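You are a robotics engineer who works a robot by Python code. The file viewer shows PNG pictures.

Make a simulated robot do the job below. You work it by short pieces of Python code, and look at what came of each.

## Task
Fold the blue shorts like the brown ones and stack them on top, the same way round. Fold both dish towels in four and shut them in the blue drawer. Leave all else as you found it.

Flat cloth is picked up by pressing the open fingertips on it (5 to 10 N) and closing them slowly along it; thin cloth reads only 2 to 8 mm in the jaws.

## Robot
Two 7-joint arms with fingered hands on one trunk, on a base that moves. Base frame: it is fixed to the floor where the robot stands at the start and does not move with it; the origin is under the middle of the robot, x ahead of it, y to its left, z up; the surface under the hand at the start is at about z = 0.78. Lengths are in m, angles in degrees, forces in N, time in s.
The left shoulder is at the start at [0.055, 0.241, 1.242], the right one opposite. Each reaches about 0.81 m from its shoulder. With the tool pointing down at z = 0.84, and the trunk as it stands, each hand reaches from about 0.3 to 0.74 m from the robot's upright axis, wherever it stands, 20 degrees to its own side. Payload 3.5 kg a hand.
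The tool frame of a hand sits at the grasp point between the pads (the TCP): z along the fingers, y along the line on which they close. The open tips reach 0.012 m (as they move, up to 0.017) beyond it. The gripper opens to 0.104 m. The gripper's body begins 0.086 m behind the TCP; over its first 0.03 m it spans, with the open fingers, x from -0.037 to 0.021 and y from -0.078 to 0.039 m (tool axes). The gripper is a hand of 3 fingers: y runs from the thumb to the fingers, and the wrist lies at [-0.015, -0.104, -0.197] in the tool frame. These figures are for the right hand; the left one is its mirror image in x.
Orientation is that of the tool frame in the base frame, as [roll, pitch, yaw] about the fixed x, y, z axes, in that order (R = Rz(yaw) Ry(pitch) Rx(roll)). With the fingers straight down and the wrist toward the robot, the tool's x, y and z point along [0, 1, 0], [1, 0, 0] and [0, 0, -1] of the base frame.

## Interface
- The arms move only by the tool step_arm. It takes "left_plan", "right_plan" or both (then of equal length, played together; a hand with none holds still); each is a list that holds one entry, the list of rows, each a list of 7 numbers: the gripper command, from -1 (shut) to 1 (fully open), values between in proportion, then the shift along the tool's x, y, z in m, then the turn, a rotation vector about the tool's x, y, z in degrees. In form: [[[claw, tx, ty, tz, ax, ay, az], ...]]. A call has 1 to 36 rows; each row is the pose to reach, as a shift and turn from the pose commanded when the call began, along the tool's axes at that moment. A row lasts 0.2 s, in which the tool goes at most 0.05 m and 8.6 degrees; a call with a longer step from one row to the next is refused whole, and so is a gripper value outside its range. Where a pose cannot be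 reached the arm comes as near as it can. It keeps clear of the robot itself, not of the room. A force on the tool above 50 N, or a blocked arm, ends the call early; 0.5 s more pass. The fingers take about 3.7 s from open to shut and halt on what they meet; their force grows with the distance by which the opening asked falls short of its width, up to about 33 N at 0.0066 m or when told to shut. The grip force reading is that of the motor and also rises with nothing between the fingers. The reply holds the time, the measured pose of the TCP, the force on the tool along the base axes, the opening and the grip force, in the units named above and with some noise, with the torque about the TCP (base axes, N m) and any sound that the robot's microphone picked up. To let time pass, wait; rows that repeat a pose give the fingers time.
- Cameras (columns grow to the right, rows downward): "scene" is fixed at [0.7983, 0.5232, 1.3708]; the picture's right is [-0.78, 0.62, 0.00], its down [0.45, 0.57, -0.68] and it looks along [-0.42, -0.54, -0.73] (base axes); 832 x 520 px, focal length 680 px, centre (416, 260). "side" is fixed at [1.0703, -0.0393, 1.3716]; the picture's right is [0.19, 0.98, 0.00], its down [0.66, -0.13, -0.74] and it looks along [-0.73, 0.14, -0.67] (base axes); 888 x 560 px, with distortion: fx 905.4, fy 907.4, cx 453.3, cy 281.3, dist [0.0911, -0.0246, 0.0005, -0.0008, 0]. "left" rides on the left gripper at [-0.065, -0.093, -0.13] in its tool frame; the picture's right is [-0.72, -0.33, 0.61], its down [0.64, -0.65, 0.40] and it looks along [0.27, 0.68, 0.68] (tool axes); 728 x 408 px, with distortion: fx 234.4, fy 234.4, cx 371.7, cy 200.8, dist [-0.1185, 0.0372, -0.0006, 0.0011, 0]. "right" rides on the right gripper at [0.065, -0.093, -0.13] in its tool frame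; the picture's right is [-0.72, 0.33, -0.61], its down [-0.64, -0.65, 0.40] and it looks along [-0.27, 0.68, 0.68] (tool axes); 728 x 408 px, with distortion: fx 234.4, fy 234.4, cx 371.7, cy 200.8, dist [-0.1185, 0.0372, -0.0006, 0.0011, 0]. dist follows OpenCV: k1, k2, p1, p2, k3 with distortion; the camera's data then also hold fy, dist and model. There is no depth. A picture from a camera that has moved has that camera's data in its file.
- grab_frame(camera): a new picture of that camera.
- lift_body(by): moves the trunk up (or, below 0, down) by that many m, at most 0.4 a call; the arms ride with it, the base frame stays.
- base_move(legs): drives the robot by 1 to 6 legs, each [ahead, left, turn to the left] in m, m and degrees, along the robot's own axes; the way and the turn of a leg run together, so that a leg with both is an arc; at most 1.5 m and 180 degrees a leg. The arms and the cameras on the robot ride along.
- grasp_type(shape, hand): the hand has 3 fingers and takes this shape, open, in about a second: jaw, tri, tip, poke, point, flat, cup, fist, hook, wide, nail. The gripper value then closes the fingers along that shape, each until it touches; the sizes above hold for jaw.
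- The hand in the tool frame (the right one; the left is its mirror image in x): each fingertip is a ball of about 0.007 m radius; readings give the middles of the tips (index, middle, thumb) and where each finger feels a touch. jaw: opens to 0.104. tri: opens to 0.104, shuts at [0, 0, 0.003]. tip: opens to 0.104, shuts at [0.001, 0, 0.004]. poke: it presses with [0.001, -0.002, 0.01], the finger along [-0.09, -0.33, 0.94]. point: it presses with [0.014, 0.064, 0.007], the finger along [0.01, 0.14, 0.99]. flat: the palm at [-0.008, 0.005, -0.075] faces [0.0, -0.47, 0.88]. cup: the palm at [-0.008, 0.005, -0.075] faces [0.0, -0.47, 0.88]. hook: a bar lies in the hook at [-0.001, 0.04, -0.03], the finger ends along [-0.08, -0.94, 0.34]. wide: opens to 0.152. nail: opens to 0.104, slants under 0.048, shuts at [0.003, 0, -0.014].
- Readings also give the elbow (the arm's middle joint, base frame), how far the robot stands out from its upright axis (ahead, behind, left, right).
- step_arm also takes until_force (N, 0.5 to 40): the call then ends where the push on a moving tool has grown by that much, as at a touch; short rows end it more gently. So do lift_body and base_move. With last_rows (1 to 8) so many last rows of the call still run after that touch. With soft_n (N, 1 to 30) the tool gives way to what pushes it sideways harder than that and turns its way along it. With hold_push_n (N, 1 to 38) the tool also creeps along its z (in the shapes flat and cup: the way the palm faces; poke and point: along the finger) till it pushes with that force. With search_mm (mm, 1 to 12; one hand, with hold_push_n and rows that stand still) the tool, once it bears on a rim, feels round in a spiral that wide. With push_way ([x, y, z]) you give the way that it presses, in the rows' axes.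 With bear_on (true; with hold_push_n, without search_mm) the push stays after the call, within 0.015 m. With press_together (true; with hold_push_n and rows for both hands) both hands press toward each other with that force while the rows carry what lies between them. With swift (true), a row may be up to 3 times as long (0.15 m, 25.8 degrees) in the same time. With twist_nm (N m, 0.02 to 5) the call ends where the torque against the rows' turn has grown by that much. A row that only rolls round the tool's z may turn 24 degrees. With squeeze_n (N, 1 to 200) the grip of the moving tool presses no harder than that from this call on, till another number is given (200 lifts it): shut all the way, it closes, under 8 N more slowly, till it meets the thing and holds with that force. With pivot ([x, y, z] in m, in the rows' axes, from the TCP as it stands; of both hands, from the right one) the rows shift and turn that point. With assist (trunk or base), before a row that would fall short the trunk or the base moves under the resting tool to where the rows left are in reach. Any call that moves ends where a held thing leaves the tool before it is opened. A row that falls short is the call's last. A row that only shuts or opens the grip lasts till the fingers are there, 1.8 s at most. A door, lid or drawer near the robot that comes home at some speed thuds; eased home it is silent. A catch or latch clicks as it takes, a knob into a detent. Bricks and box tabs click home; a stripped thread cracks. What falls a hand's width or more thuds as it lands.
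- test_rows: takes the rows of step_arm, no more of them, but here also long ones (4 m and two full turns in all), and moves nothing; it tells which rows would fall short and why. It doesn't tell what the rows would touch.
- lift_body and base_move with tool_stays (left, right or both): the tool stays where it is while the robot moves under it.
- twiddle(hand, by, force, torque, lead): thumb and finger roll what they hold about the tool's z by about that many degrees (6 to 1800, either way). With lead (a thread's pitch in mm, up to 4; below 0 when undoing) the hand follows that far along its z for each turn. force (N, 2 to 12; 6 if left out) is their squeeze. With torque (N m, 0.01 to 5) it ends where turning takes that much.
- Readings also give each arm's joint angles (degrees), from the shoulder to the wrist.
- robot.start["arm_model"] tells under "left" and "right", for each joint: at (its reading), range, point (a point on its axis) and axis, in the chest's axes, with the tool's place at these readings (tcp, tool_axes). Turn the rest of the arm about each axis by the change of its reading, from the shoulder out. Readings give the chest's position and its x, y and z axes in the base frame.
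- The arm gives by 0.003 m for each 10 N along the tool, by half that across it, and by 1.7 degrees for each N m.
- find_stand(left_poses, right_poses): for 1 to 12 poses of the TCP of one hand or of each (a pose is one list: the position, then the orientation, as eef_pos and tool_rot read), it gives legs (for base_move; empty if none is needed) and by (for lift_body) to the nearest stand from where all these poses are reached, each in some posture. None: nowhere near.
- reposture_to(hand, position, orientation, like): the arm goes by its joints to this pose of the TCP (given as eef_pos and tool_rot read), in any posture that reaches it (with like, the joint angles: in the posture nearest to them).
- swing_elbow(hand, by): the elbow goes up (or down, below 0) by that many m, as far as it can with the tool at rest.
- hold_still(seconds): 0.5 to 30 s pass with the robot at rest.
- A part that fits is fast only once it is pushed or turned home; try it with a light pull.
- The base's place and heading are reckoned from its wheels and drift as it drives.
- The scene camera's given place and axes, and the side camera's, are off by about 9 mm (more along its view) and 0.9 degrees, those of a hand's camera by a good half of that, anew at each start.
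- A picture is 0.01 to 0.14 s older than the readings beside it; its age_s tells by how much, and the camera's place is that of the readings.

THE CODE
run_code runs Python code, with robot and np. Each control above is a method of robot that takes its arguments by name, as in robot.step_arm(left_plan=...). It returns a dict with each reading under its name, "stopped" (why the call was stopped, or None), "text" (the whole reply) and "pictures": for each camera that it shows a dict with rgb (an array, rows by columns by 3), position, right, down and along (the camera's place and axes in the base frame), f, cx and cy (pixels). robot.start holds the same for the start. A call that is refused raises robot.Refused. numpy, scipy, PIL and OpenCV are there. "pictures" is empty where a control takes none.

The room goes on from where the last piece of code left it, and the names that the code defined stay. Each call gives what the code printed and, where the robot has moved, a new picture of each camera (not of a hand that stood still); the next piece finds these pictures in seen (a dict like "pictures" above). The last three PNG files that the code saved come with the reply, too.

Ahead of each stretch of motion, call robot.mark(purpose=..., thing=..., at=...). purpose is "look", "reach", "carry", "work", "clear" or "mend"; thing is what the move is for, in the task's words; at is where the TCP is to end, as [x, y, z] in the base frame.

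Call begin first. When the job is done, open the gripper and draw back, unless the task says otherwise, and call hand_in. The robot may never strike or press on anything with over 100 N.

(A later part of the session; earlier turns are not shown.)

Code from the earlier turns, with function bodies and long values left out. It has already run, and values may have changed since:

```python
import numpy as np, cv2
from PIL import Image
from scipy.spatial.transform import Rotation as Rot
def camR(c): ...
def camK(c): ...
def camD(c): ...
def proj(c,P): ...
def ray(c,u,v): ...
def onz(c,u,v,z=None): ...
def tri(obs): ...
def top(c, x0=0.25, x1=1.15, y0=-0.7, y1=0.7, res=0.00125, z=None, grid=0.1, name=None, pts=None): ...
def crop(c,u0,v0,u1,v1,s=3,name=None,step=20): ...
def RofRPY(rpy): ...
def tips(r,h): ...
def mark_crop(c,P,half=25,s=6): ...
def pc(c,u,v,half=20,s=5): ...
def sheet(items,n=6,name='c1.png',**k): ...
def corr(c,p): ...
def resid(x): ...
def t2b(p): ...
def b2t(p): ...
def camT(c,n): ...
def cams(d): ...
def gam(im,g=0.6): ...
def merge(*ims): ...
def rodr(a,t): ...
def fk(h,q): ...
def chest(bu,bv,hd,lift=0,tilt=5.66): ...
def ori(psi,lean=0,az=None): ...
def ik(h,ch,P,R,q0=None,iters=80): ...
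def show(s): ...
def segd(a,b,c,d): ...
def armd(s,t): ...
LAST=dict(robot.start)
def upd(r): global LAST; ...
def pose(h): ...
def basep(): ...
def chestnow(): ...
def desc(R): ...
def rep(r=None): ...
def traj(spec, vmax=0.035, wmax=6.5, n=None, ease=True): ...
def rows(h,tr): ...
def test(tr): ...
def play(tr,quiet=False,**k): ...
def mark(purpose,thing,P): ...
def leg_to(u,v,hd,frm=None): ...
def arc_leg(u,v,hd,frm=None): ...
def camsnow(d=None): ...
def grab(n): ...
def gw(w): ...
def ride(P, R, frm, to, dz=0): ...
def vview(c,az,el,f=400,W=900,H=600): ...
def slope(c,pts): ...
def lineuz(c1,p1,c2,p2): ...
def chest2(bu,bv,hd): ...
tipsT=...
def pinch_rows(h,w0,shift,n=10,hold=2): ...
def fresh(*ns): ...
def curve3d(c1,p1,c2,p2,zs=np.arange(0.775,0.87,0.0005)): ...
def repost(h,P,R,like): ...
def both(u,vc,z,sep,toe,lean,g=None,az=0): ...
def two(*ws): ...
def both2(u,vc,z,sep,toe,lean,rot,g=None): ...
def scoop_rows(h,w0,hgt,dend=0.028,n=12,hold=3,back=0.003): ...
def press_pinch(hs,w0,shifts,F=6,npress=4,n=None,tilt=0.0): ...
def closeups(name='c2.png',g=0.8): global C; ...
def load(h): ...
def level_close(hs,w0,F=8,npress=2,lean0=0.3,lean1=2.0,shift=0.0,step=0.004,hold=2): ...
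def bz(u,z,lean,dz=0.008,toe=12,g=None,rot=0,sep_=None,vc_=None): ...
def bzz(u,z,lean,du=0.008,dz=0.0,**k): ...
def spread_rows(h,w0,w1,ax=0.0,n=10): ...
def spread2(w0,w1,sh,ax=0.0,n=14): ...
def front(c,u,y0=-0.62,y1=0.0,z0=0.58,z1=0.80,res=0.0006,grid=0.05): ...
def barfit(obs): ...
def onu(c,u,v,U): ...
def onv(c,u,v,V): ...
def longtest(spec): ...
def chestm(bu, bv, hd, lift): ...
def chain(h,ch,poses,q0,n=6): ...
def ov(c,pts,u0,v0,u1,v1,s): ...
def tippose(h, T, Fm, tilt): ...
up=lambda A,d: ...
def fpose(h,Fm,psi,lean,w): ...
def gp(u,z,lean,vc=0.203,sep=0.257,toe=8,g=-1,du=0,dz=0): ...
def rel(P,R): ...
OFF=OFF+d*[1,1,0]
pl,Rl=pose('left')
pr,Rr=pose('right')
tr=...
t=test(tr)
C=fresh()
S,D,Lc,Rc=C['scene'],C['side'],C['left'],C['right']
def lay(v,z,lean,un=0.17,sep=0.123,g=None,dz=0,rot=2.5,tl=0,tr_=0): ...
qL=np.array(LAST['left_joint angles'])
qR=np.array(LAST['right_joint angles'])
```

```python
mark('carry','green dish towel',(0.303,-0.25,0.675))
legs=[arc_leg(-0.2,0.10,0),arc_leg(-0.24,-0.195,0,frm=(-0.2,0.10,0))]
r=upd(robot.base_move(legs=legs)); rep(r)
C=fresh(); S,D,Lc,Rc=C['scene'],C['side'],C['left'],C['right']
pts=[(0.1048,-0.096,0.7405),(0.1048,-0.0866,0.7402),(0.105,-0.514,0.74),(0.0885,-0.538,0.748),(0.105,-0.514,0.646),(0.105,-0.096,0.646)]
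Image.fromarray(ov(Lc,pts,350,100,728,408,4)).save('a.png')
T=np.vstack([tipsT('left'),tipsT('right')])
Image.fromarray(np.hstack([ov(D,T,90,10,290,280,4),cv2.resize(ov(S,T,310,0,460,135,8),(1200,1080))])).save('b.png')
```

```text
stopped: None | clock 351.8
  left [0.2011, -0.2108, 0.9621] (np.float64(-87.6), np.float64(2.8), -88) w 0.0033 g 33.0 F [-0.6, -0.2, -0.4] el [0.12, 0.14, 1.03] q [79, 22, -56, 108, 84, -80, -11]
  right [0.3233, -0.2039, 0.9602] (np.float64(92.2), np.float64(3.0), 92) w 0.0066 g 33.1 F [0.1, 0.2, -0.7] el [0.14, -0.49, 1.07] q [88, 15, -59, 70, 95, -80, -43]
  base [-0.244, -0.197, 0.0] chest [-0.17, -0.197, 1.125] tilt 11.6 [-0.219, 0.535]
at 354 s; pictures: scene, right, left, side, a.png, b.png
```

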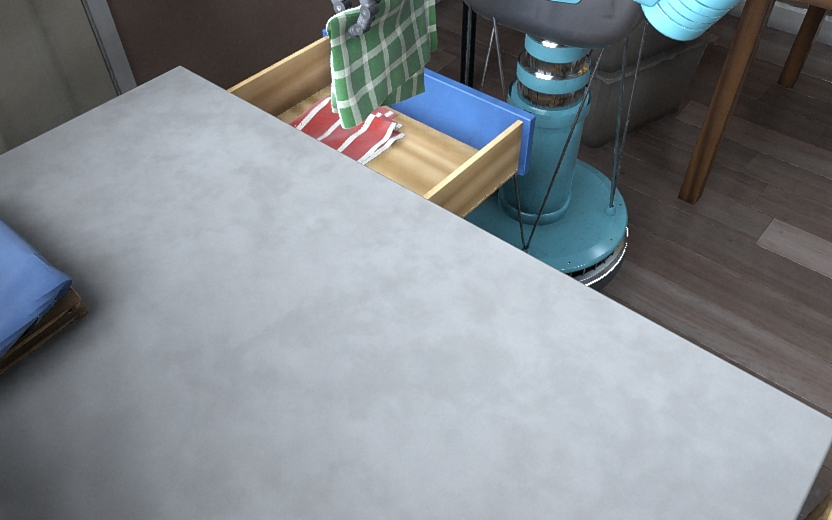

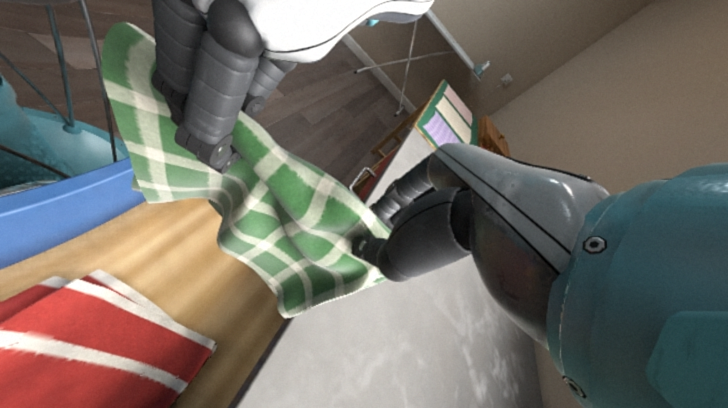

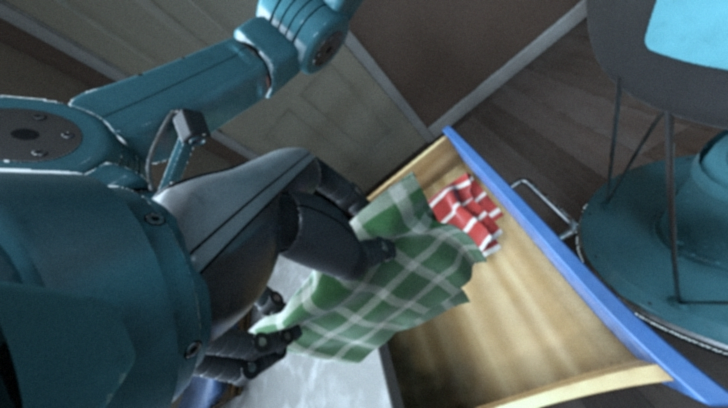

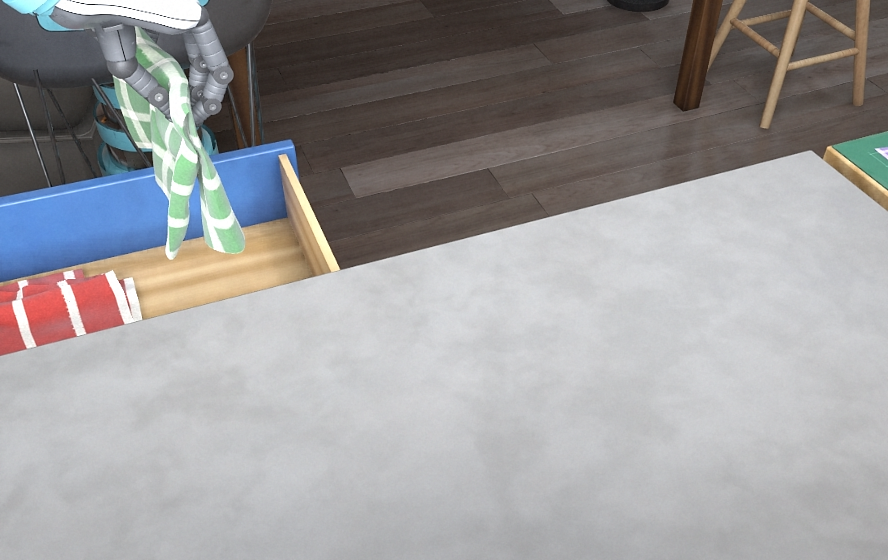

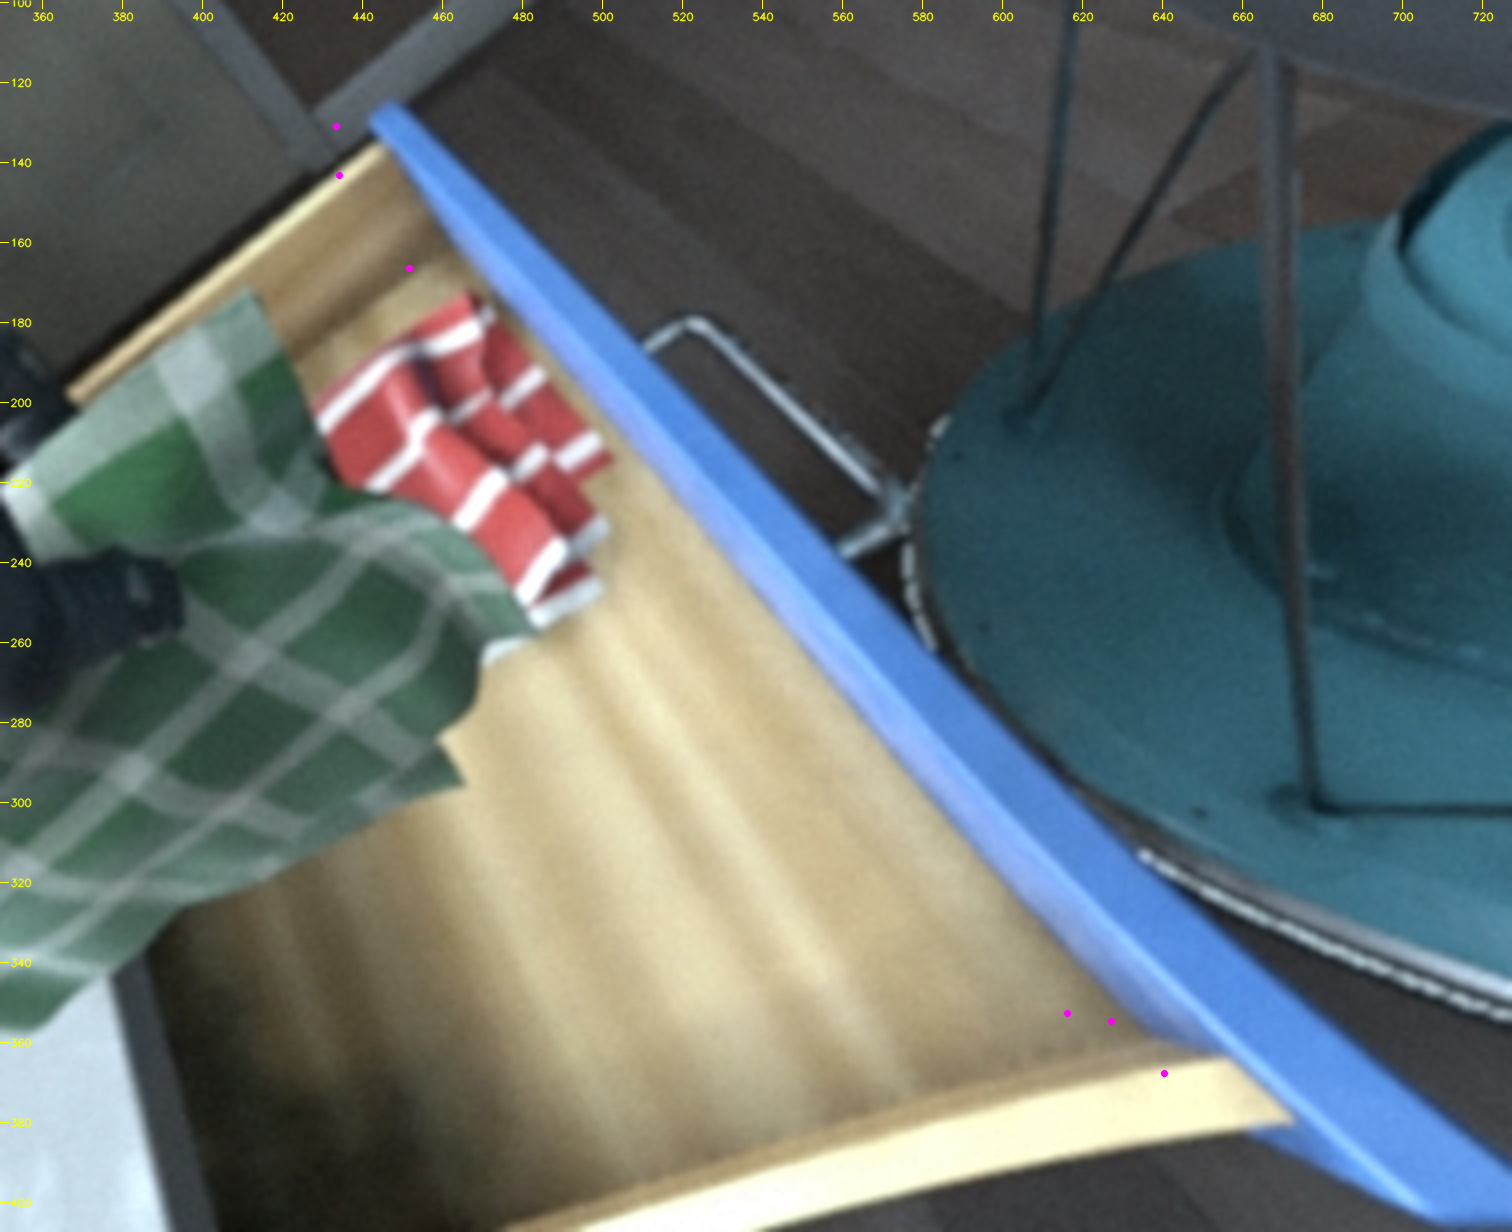

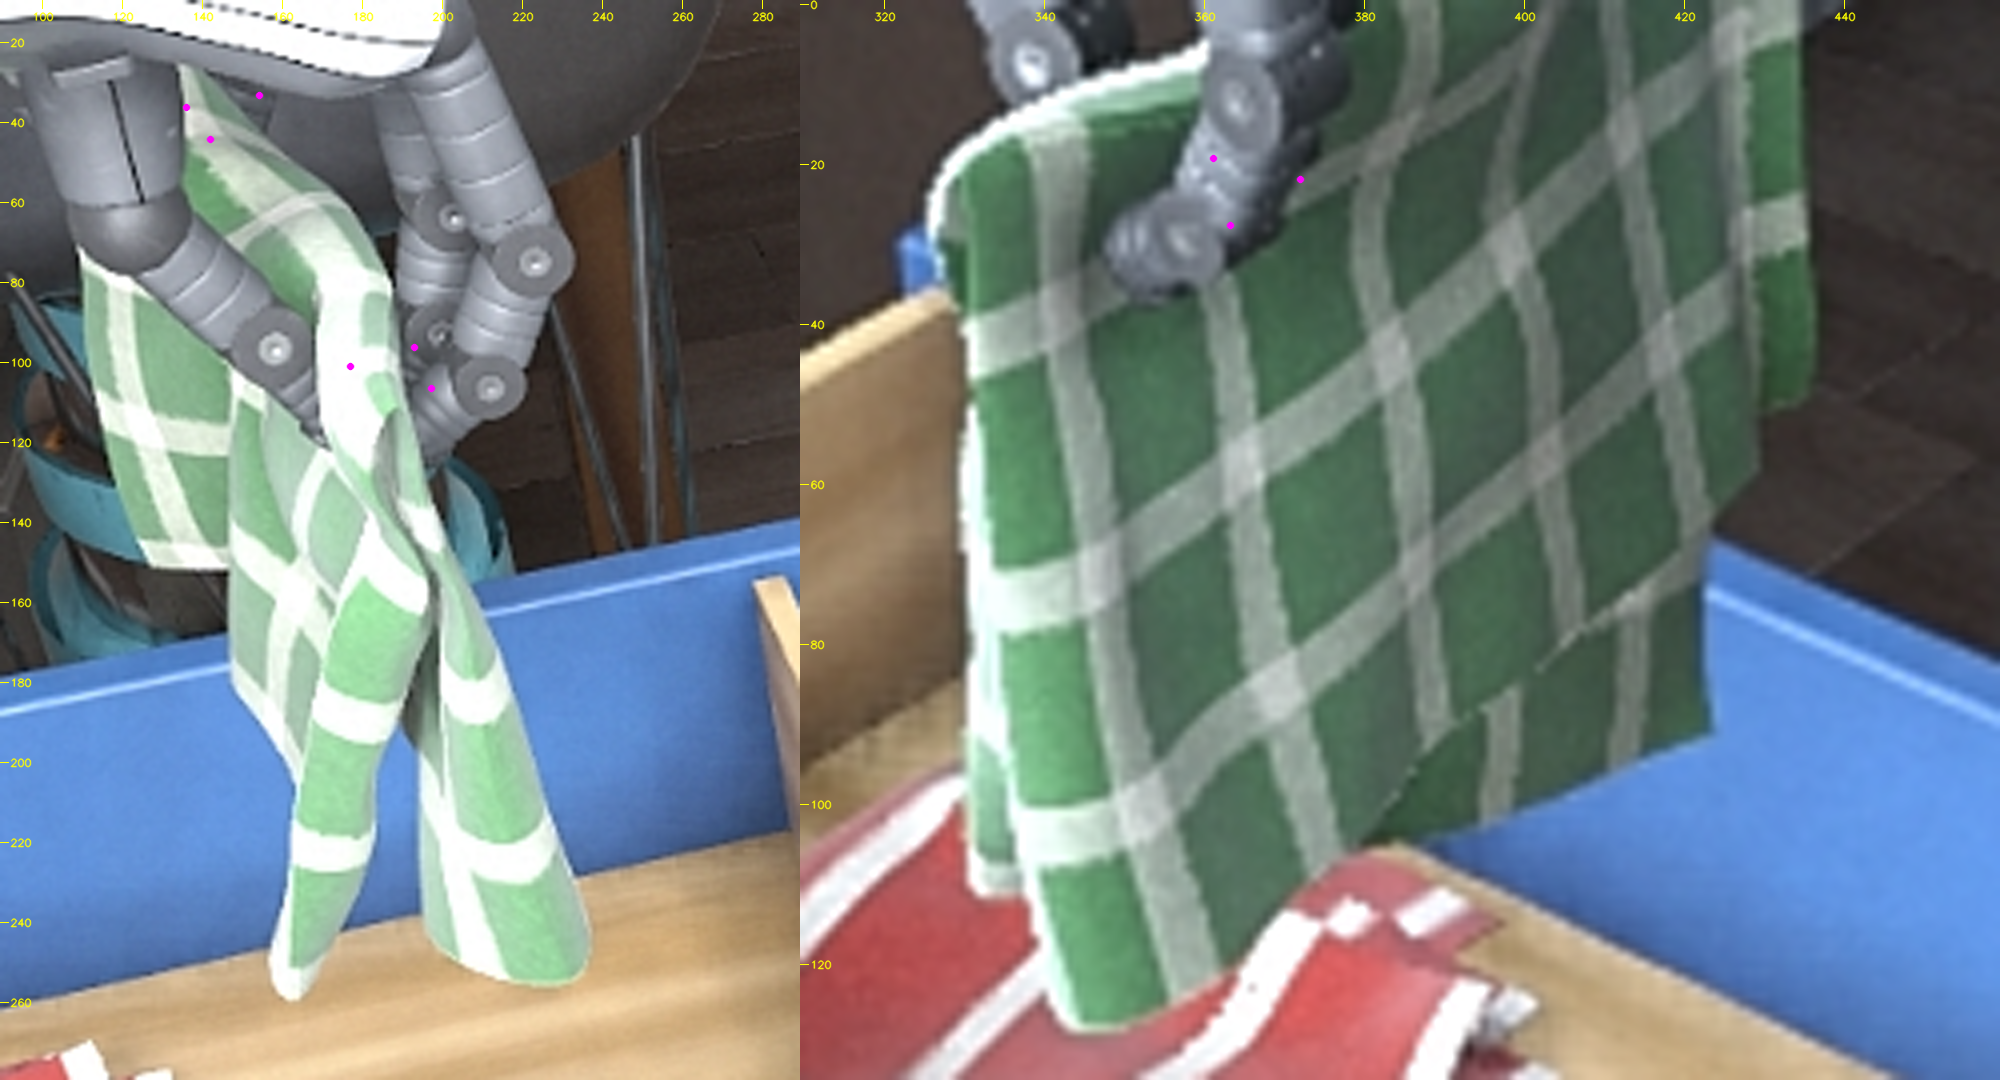

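```python
obs=[((0.1048,-0.096,0.7405),(657,364)),((0.1048,-0.0866,0.7402),(673,380)),((0.105,-0.514,0.74),(446,137)),((0.0885,-0.538,0.748),(448,124.5)),((0.105,-0.514,0.646),(462,160))]
ds=[np.array(P)-onz(Lc,u,v,P[2]) for P,(u,v) in obs]
print(np.round(ds,4))
T=tipsT('right'); print(tri([(S,353.5,31),(D,195,118)])[0]-T[1])
```

```text
[[ 0.0118 -0.0094  0.    ]
 [ 0.0107 -0.0094  0.    ]
 [ 0.0265 -0.0084  0.    ]
 [ 0.0306 -0.0148  0.    ]
 [ 0.0277 -0.0039  0.    ]]
[ 0.01290787 -0.00485585 -0.00144752]
at 354 s; pictures: none, as the robot has not moved
```

```python
OFF=OFF+np.array([0.0145,-0.008,0]); rep()
k=dict(un=0.182,rot=0.5)
W1=[lay(-0.195,0.90,13,un=0.19,rot=1.5),lay(-0.178,0.84,27,tr_=2,**k),lay(-0.168,0.795,36,tr_=4,**k),lay(-0.174,0.765,37,tr_=6,**k),lay(-0.192,0.738,37,tr_=8,**k)]
W2=[lay(-0.225,0.703,34,tr_=10,**k),lay(-0.25,0.677,30,tr_=11,**k)]
t=test(traj(two(*(W1+W2)),vmax=0.02))
if 'every row' in t['text']:
    mark('carry','green dish towel',W2[-1][1][0])
    r=play(traj(two(*W1),vmax=0.018))
    C=fresh(); S,D,Lc,Rc=C['scene'],C['side'],C['left'],C['right']
    Image.fromarray(gam(crop(Lc,200,80,600,408,3),0.8)).save('a.png')
    crop(S,290,10,550,230,4,'b.png')
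    Image.fromarray(gam(crop(Rc,20,10,440,380,3),0.8)).save('c.png')
```

```text
left [0.2156, -0.2188, 0.9621] (np.float64(-87.6), np.float64(2.8), -88) w 0.0033 g 33.0 F [-0.6, -0.2, -0.4] el [0.14, 0.13, 1.03] q [79, 22, -56, 108, 84, -80, -11]
  right [0.3378, -0.2119, 0.9602] (np.float64(92.2), np.float64(3.0), 92) w 0.0066 g 33.1 F [0.1, 0.2, -0.7] el [0.16, -0.5, 1.07] q [88, 15, -59, 70, 95, -80, -43]
  base [-0.229, -0.205, 0.0] chest [-0.156, -0.205, 1.125] tilt 11.6 [-0.219, 0.535]
20 rows: every row is in reach
left fingertips at the last pose, as now bent (base frame): [[0.225, -0.226, 0.668], [0.244, -0.221, 0.67], [0.227, -0.213, 0.679]]
right fingertips at the last pose, as now bent (base frame): [[0.343, -0.184, 0.679], [0.358, -0.18, 0.682], [0.35, -0.196, 0.675]]
stopped: None | clock 359.8
  left joints allow a turn about the tool's z of : [70.0, -110.0]
  right joints allow a turn about the tool's z of : [40.0, -90.0]
  left [0.1818, -0.1931, 0.7381] (np.float64(-89.4), np.float64(36.9), 90) w 0.0024 g 32.6 F [0.9, 0.1, -0.1] el [0.13, 0.04, 0.98] q [73, 7, -86, 89, 61, -89, -8]
  right [0.3054, -0.1911, 0.7387] (np.float64(93.1), np.float64(37.8), 80) w 0.0066 g 32.9 F [-1.7, 1.0, 0.0] el [0.06, -0.5, 0.9] q [48, 14, -43, 60, 110, -61, -98]
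  base [-0.229, -0.205, 0.0] chest [-0.156, -0.205, 1.125] tilt 11.6 [-0.219, 0.535]
at 360 s; pictures: scene, right, left, side, a.png, b.png, c.png
```

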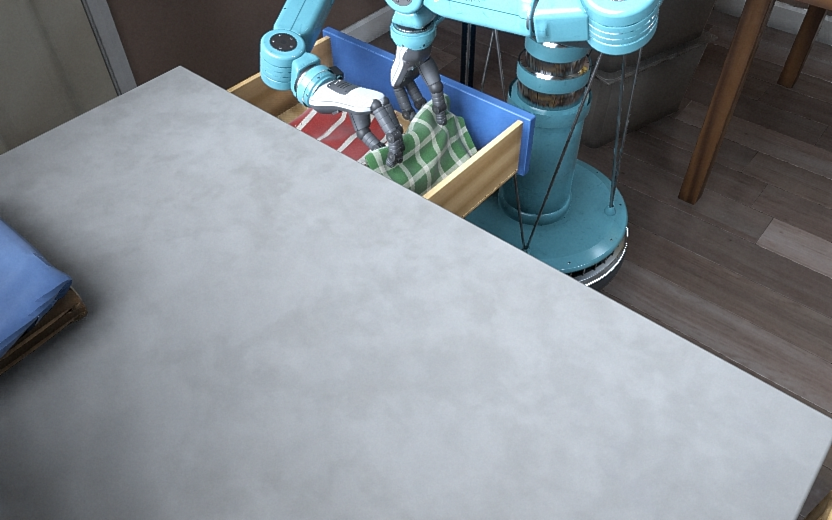

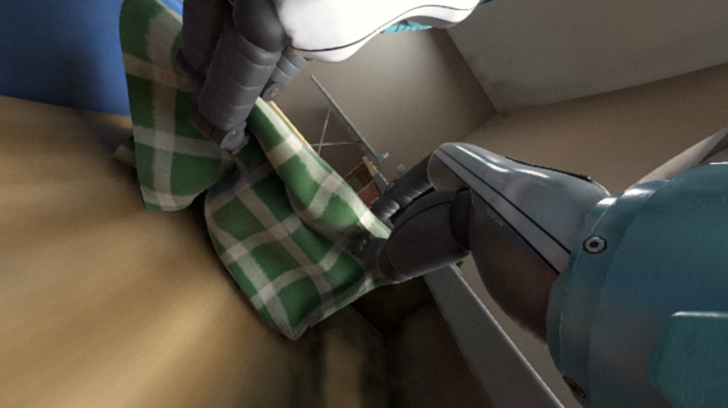

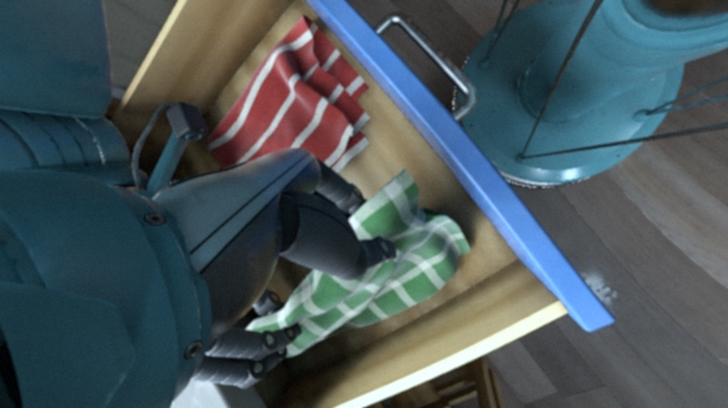

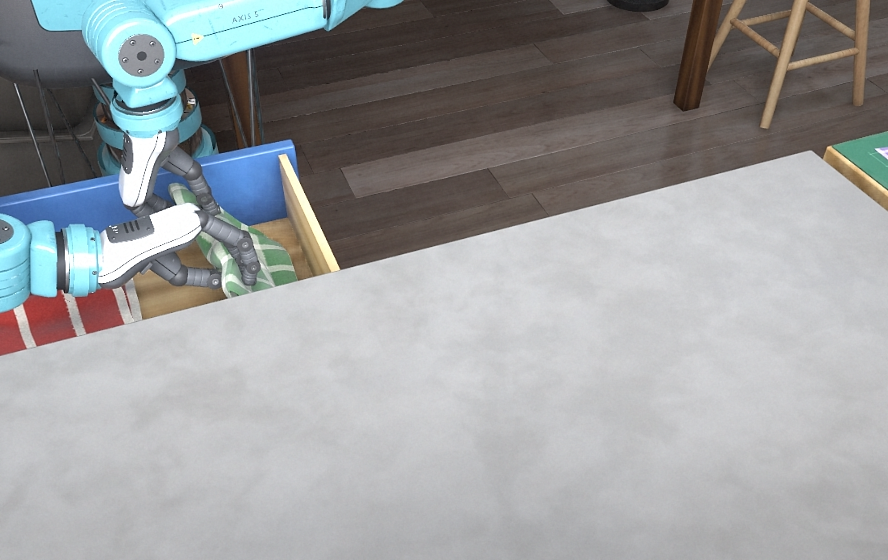

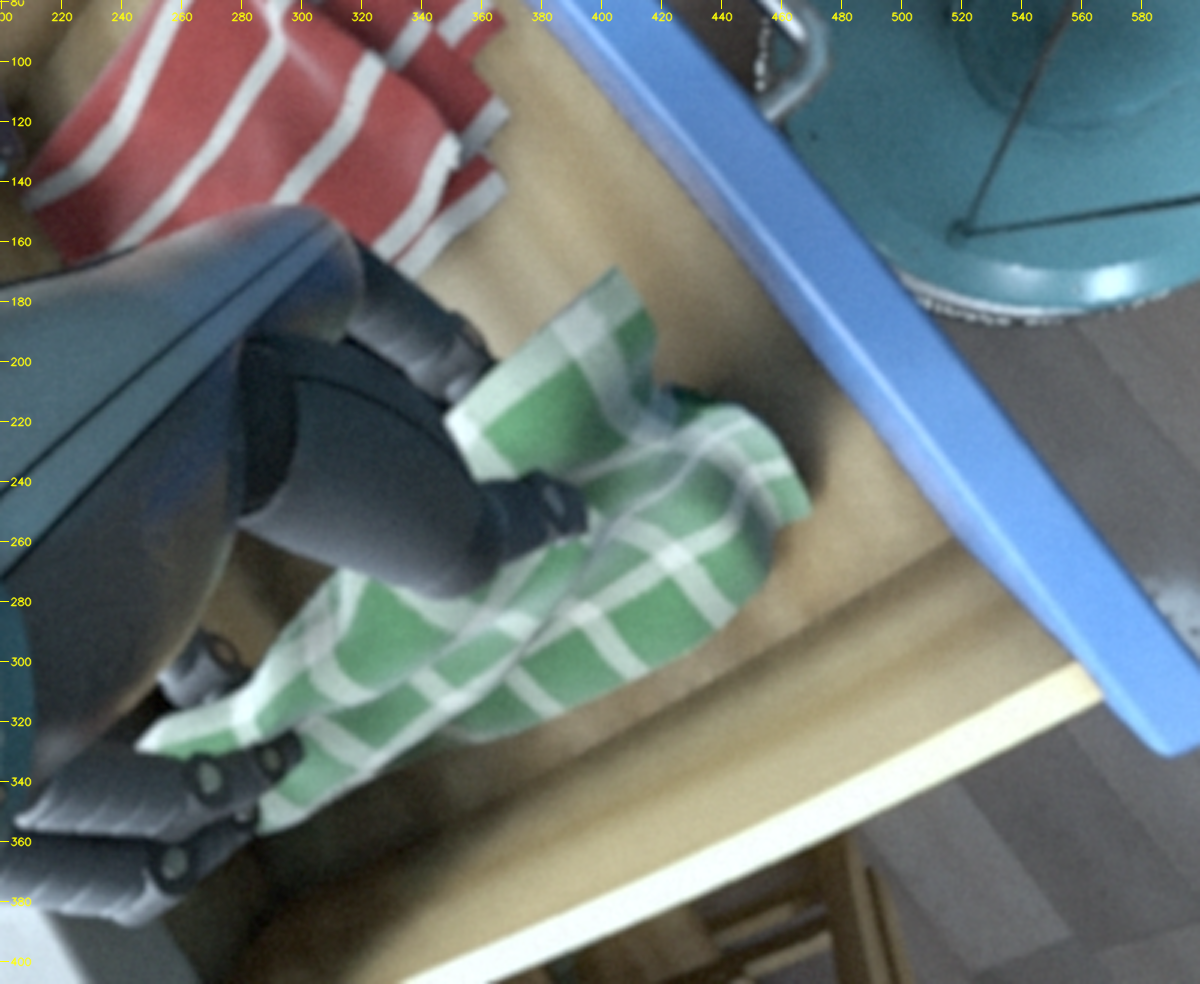

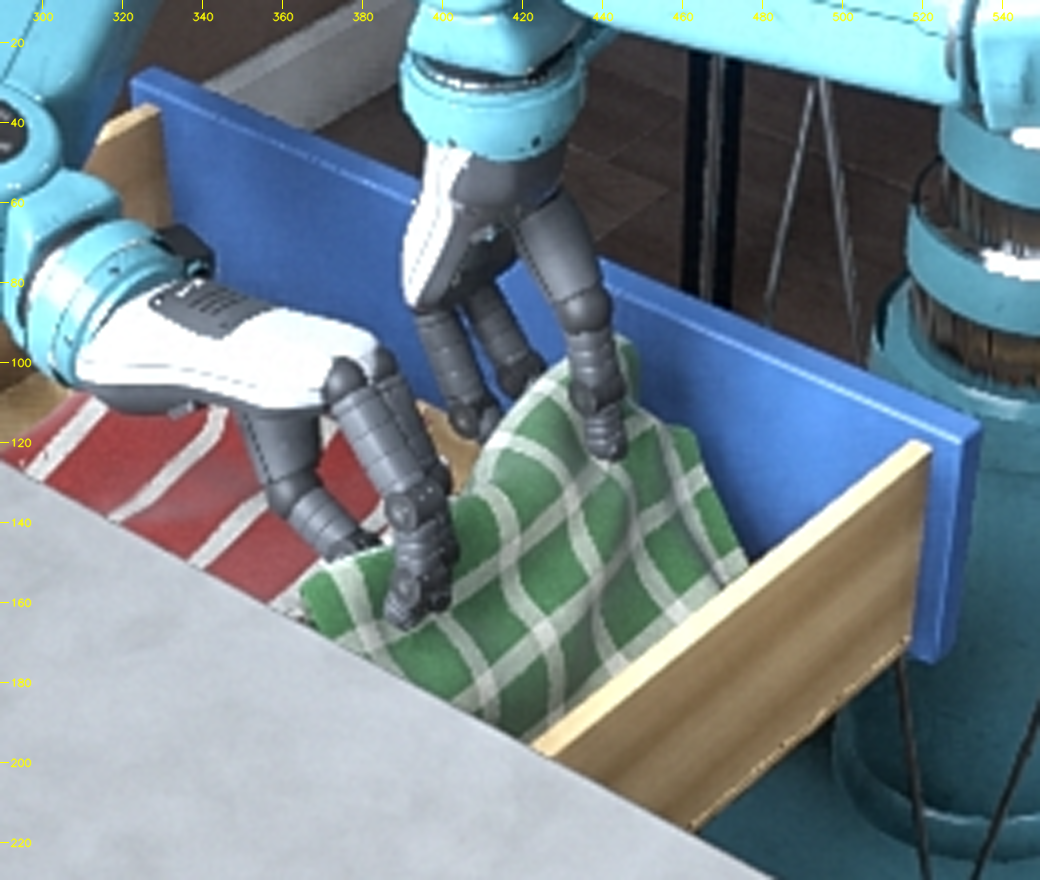

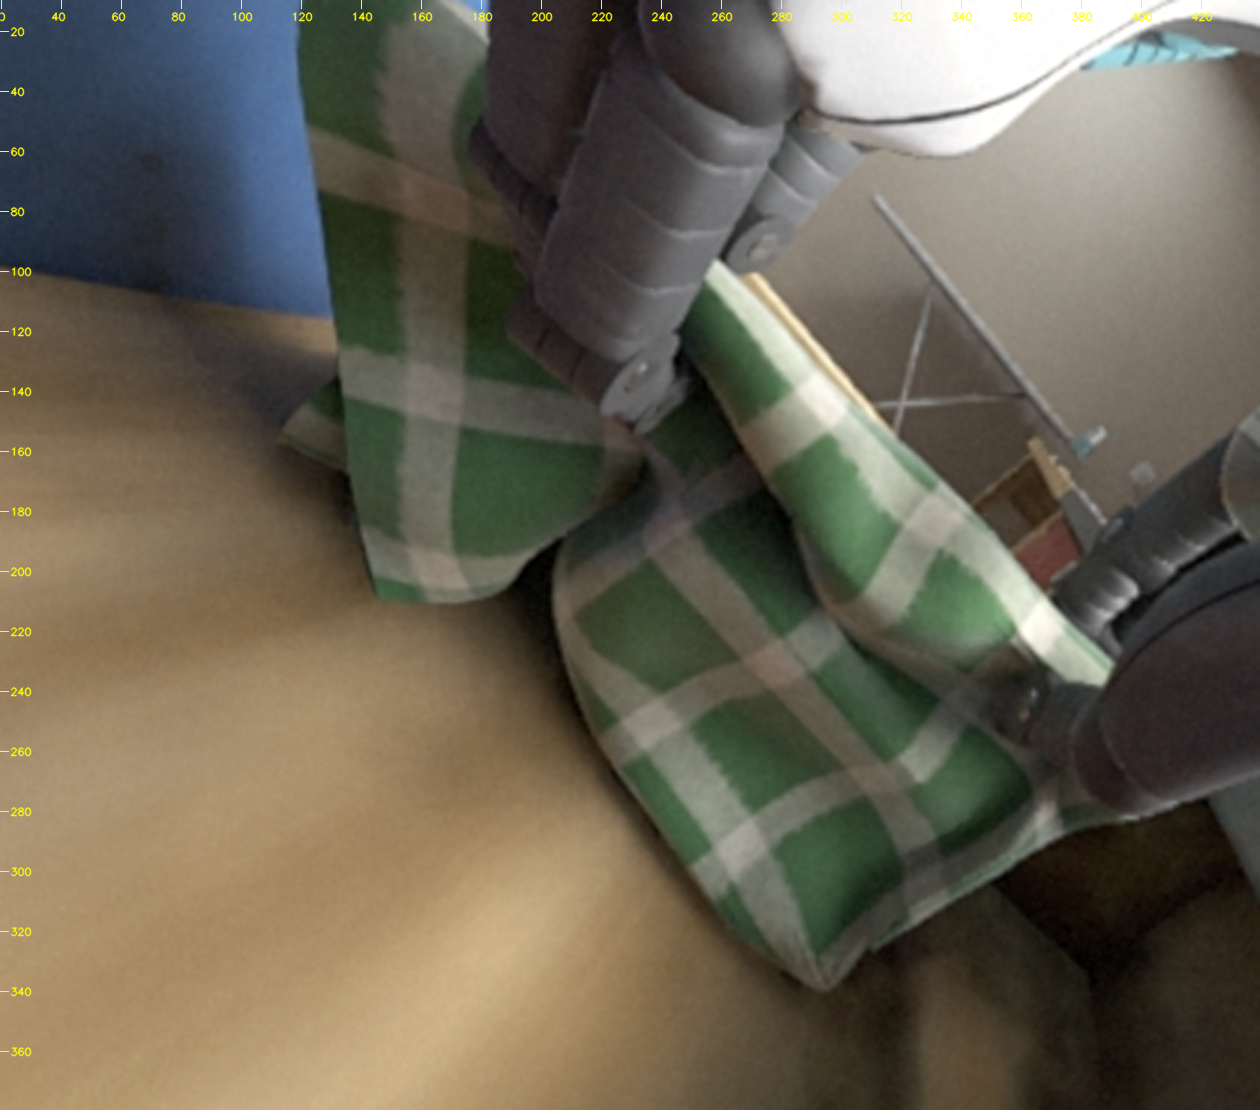

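```python
for px in ((112,155),(145,208),(190,203),(215,245),(250,300),(293,338)): print(px,onz(Rc,*px,0.648).round(3))
for px in ((469,251),(456,275),(410,304),(355,326)): print(px,onz(Lc,*px,0.648).round(3))
Image.fromarray(gam(crop(Rc,80,100,240,240,8,None,10),0.5)).save('c.png')
Image.fromarray(gam(crop(Lc,390,180,490,280,10,None,10),0.7)).save('a.png')
```

```text
(112, 155) [ 0.143 -0.188  0.648]
(145, 208) [ 0.185 -0.204  0.648]
(190, 203) [ 0.194 -0.169  0.648]
(215, 245) [ 0.232 -0.185  0.648]
(250, 300) [ 0.278 -0.205  0.648]
(293, 338) [ 0.324 -0.208  0.648]
(469, 251) [ 0.141 -0.129  0.648]
(456, 275) [ 0.168 -0.116  0.648]
(410, 304) [ 0.231 -0.118  0.648]
(355, 326) [ 0.309 -0.131  0.648]
at 360 s; pictures: c.png, a.png
```

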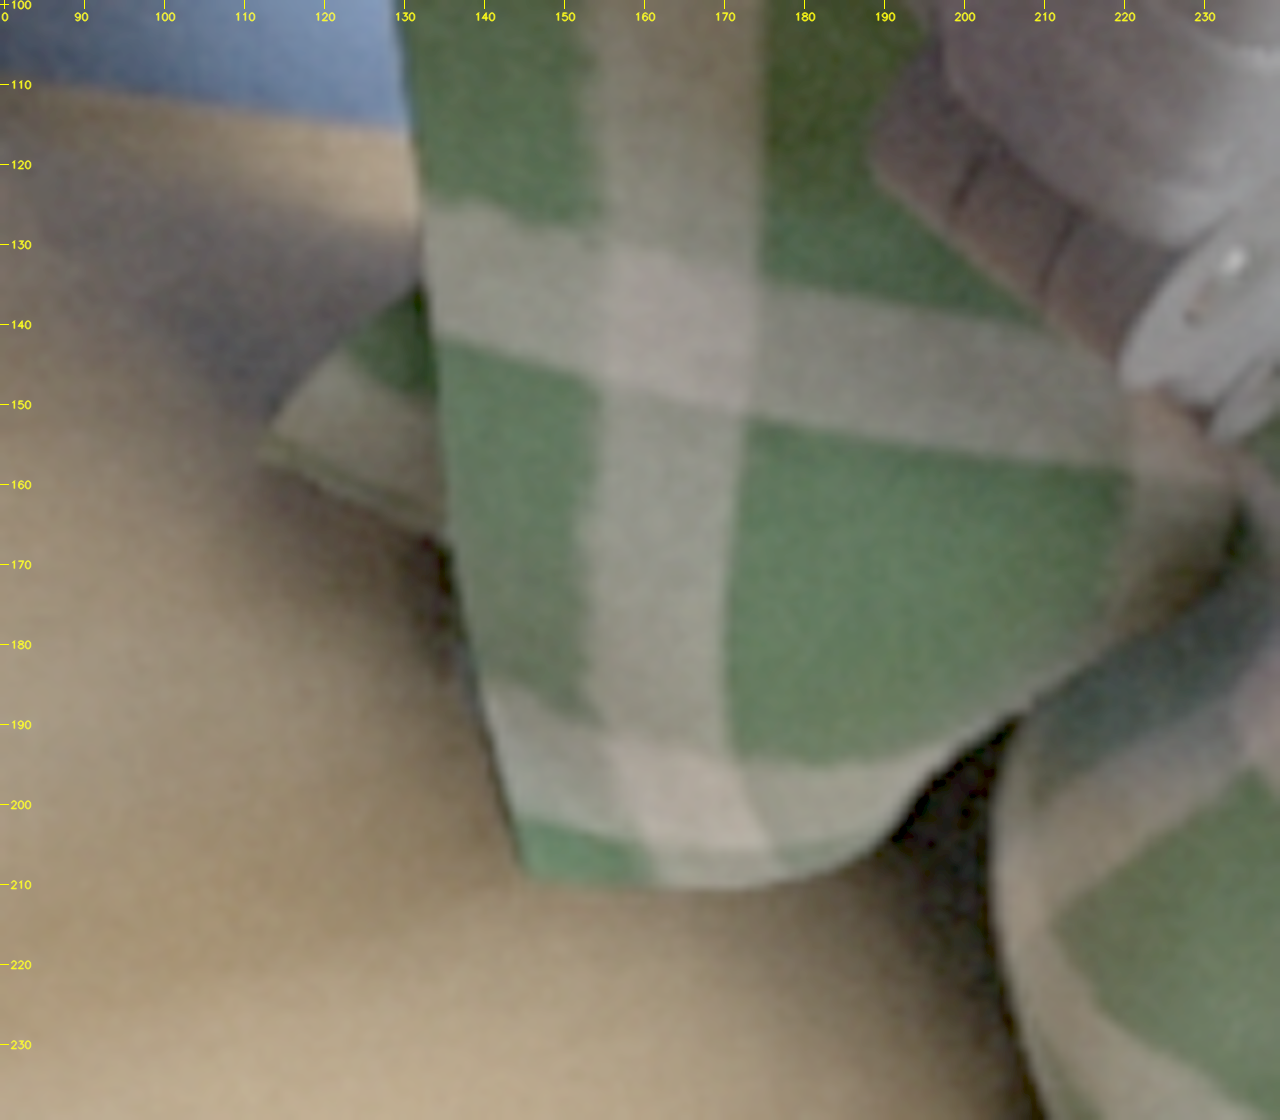

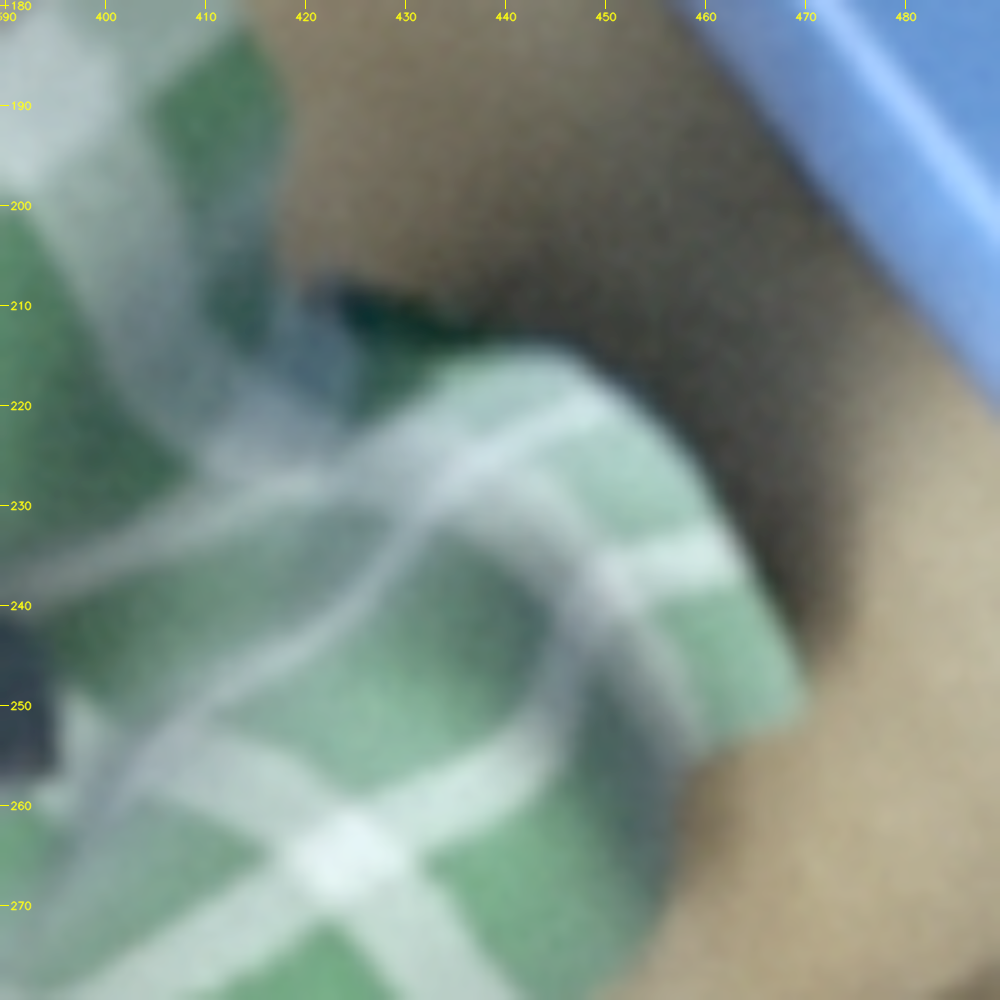

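```python
W2=[lay(-0.226,0.724,36,tr_=9,**k),lay(-0.256,0.703,34,tr_=10,**k),lay(-0.272,0.689,33,tr_=11,**k)]
tr=traj(two(*W2),vmax=0.014); t=test(tr)
if 'every row' in t['text']:
    mark('carry','green dish towel',W2[-1][1][0])
    r=play(tr)
    C=fresh(); S,D,Lc,Rc=C['scene'],C['side'],C['left'],C['right']
    Image.fromarray(gam(crop(Lc,200,80,600,408,3),0.8)).save('a.png')
    crop(S,270,10,530,230,4,'b.png')
    Image.fromarray(gam(crop(Rc,20,10,440,380,3),0.7)).save('c.png')
```

```text
9 rows: every row is in reach
left fingertips at the last pose, as now bent (base frame): [[0.23, -0.246, 0.68], [0.247, -0.241, 0.682], [0.232, -0.234, 0.69]]
right fingertips at the last pose, as now bent (base frame): [[0.347, -0.206, 0.691], [0.362, -0.203, 0.694], [0.354, -0.218, 0.687]]
stopped: None | clock 362.2
  left joints allow a turn about the tool's z of : [30.0, -90.0]
  right joints allow a turn about the tool's z of : [50.0, -80.0]
  left [0.1818, -0.2716, 0.6891] (np.float64(-89.7), np.float64(33.1), 90) w 0.0024 g 33.4 F [0.5, -0.5, 0.3] el [0.11, -0.03, 0.96] q [68, -7, -88, 69, 57, -80, -13]
  right [0.3049, -0.2721, 0.6897] (np.float64(93.8), np.float64(34.4), 74) w 0.0066 g 33.2 F [-1.4, 0.7, -0.4] el [0.05, -0.53, 0.9] q [46, 20, -41, 54, 112, -65, -110]
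  base [-0.229, -0.205, 0.0] chest [-0.156, -0.205, 1.125] tilt 11.6 [-0.219, 0.535]
at 362 s; pictures: scene, right, left, side, a.png, b.png, c.png
```

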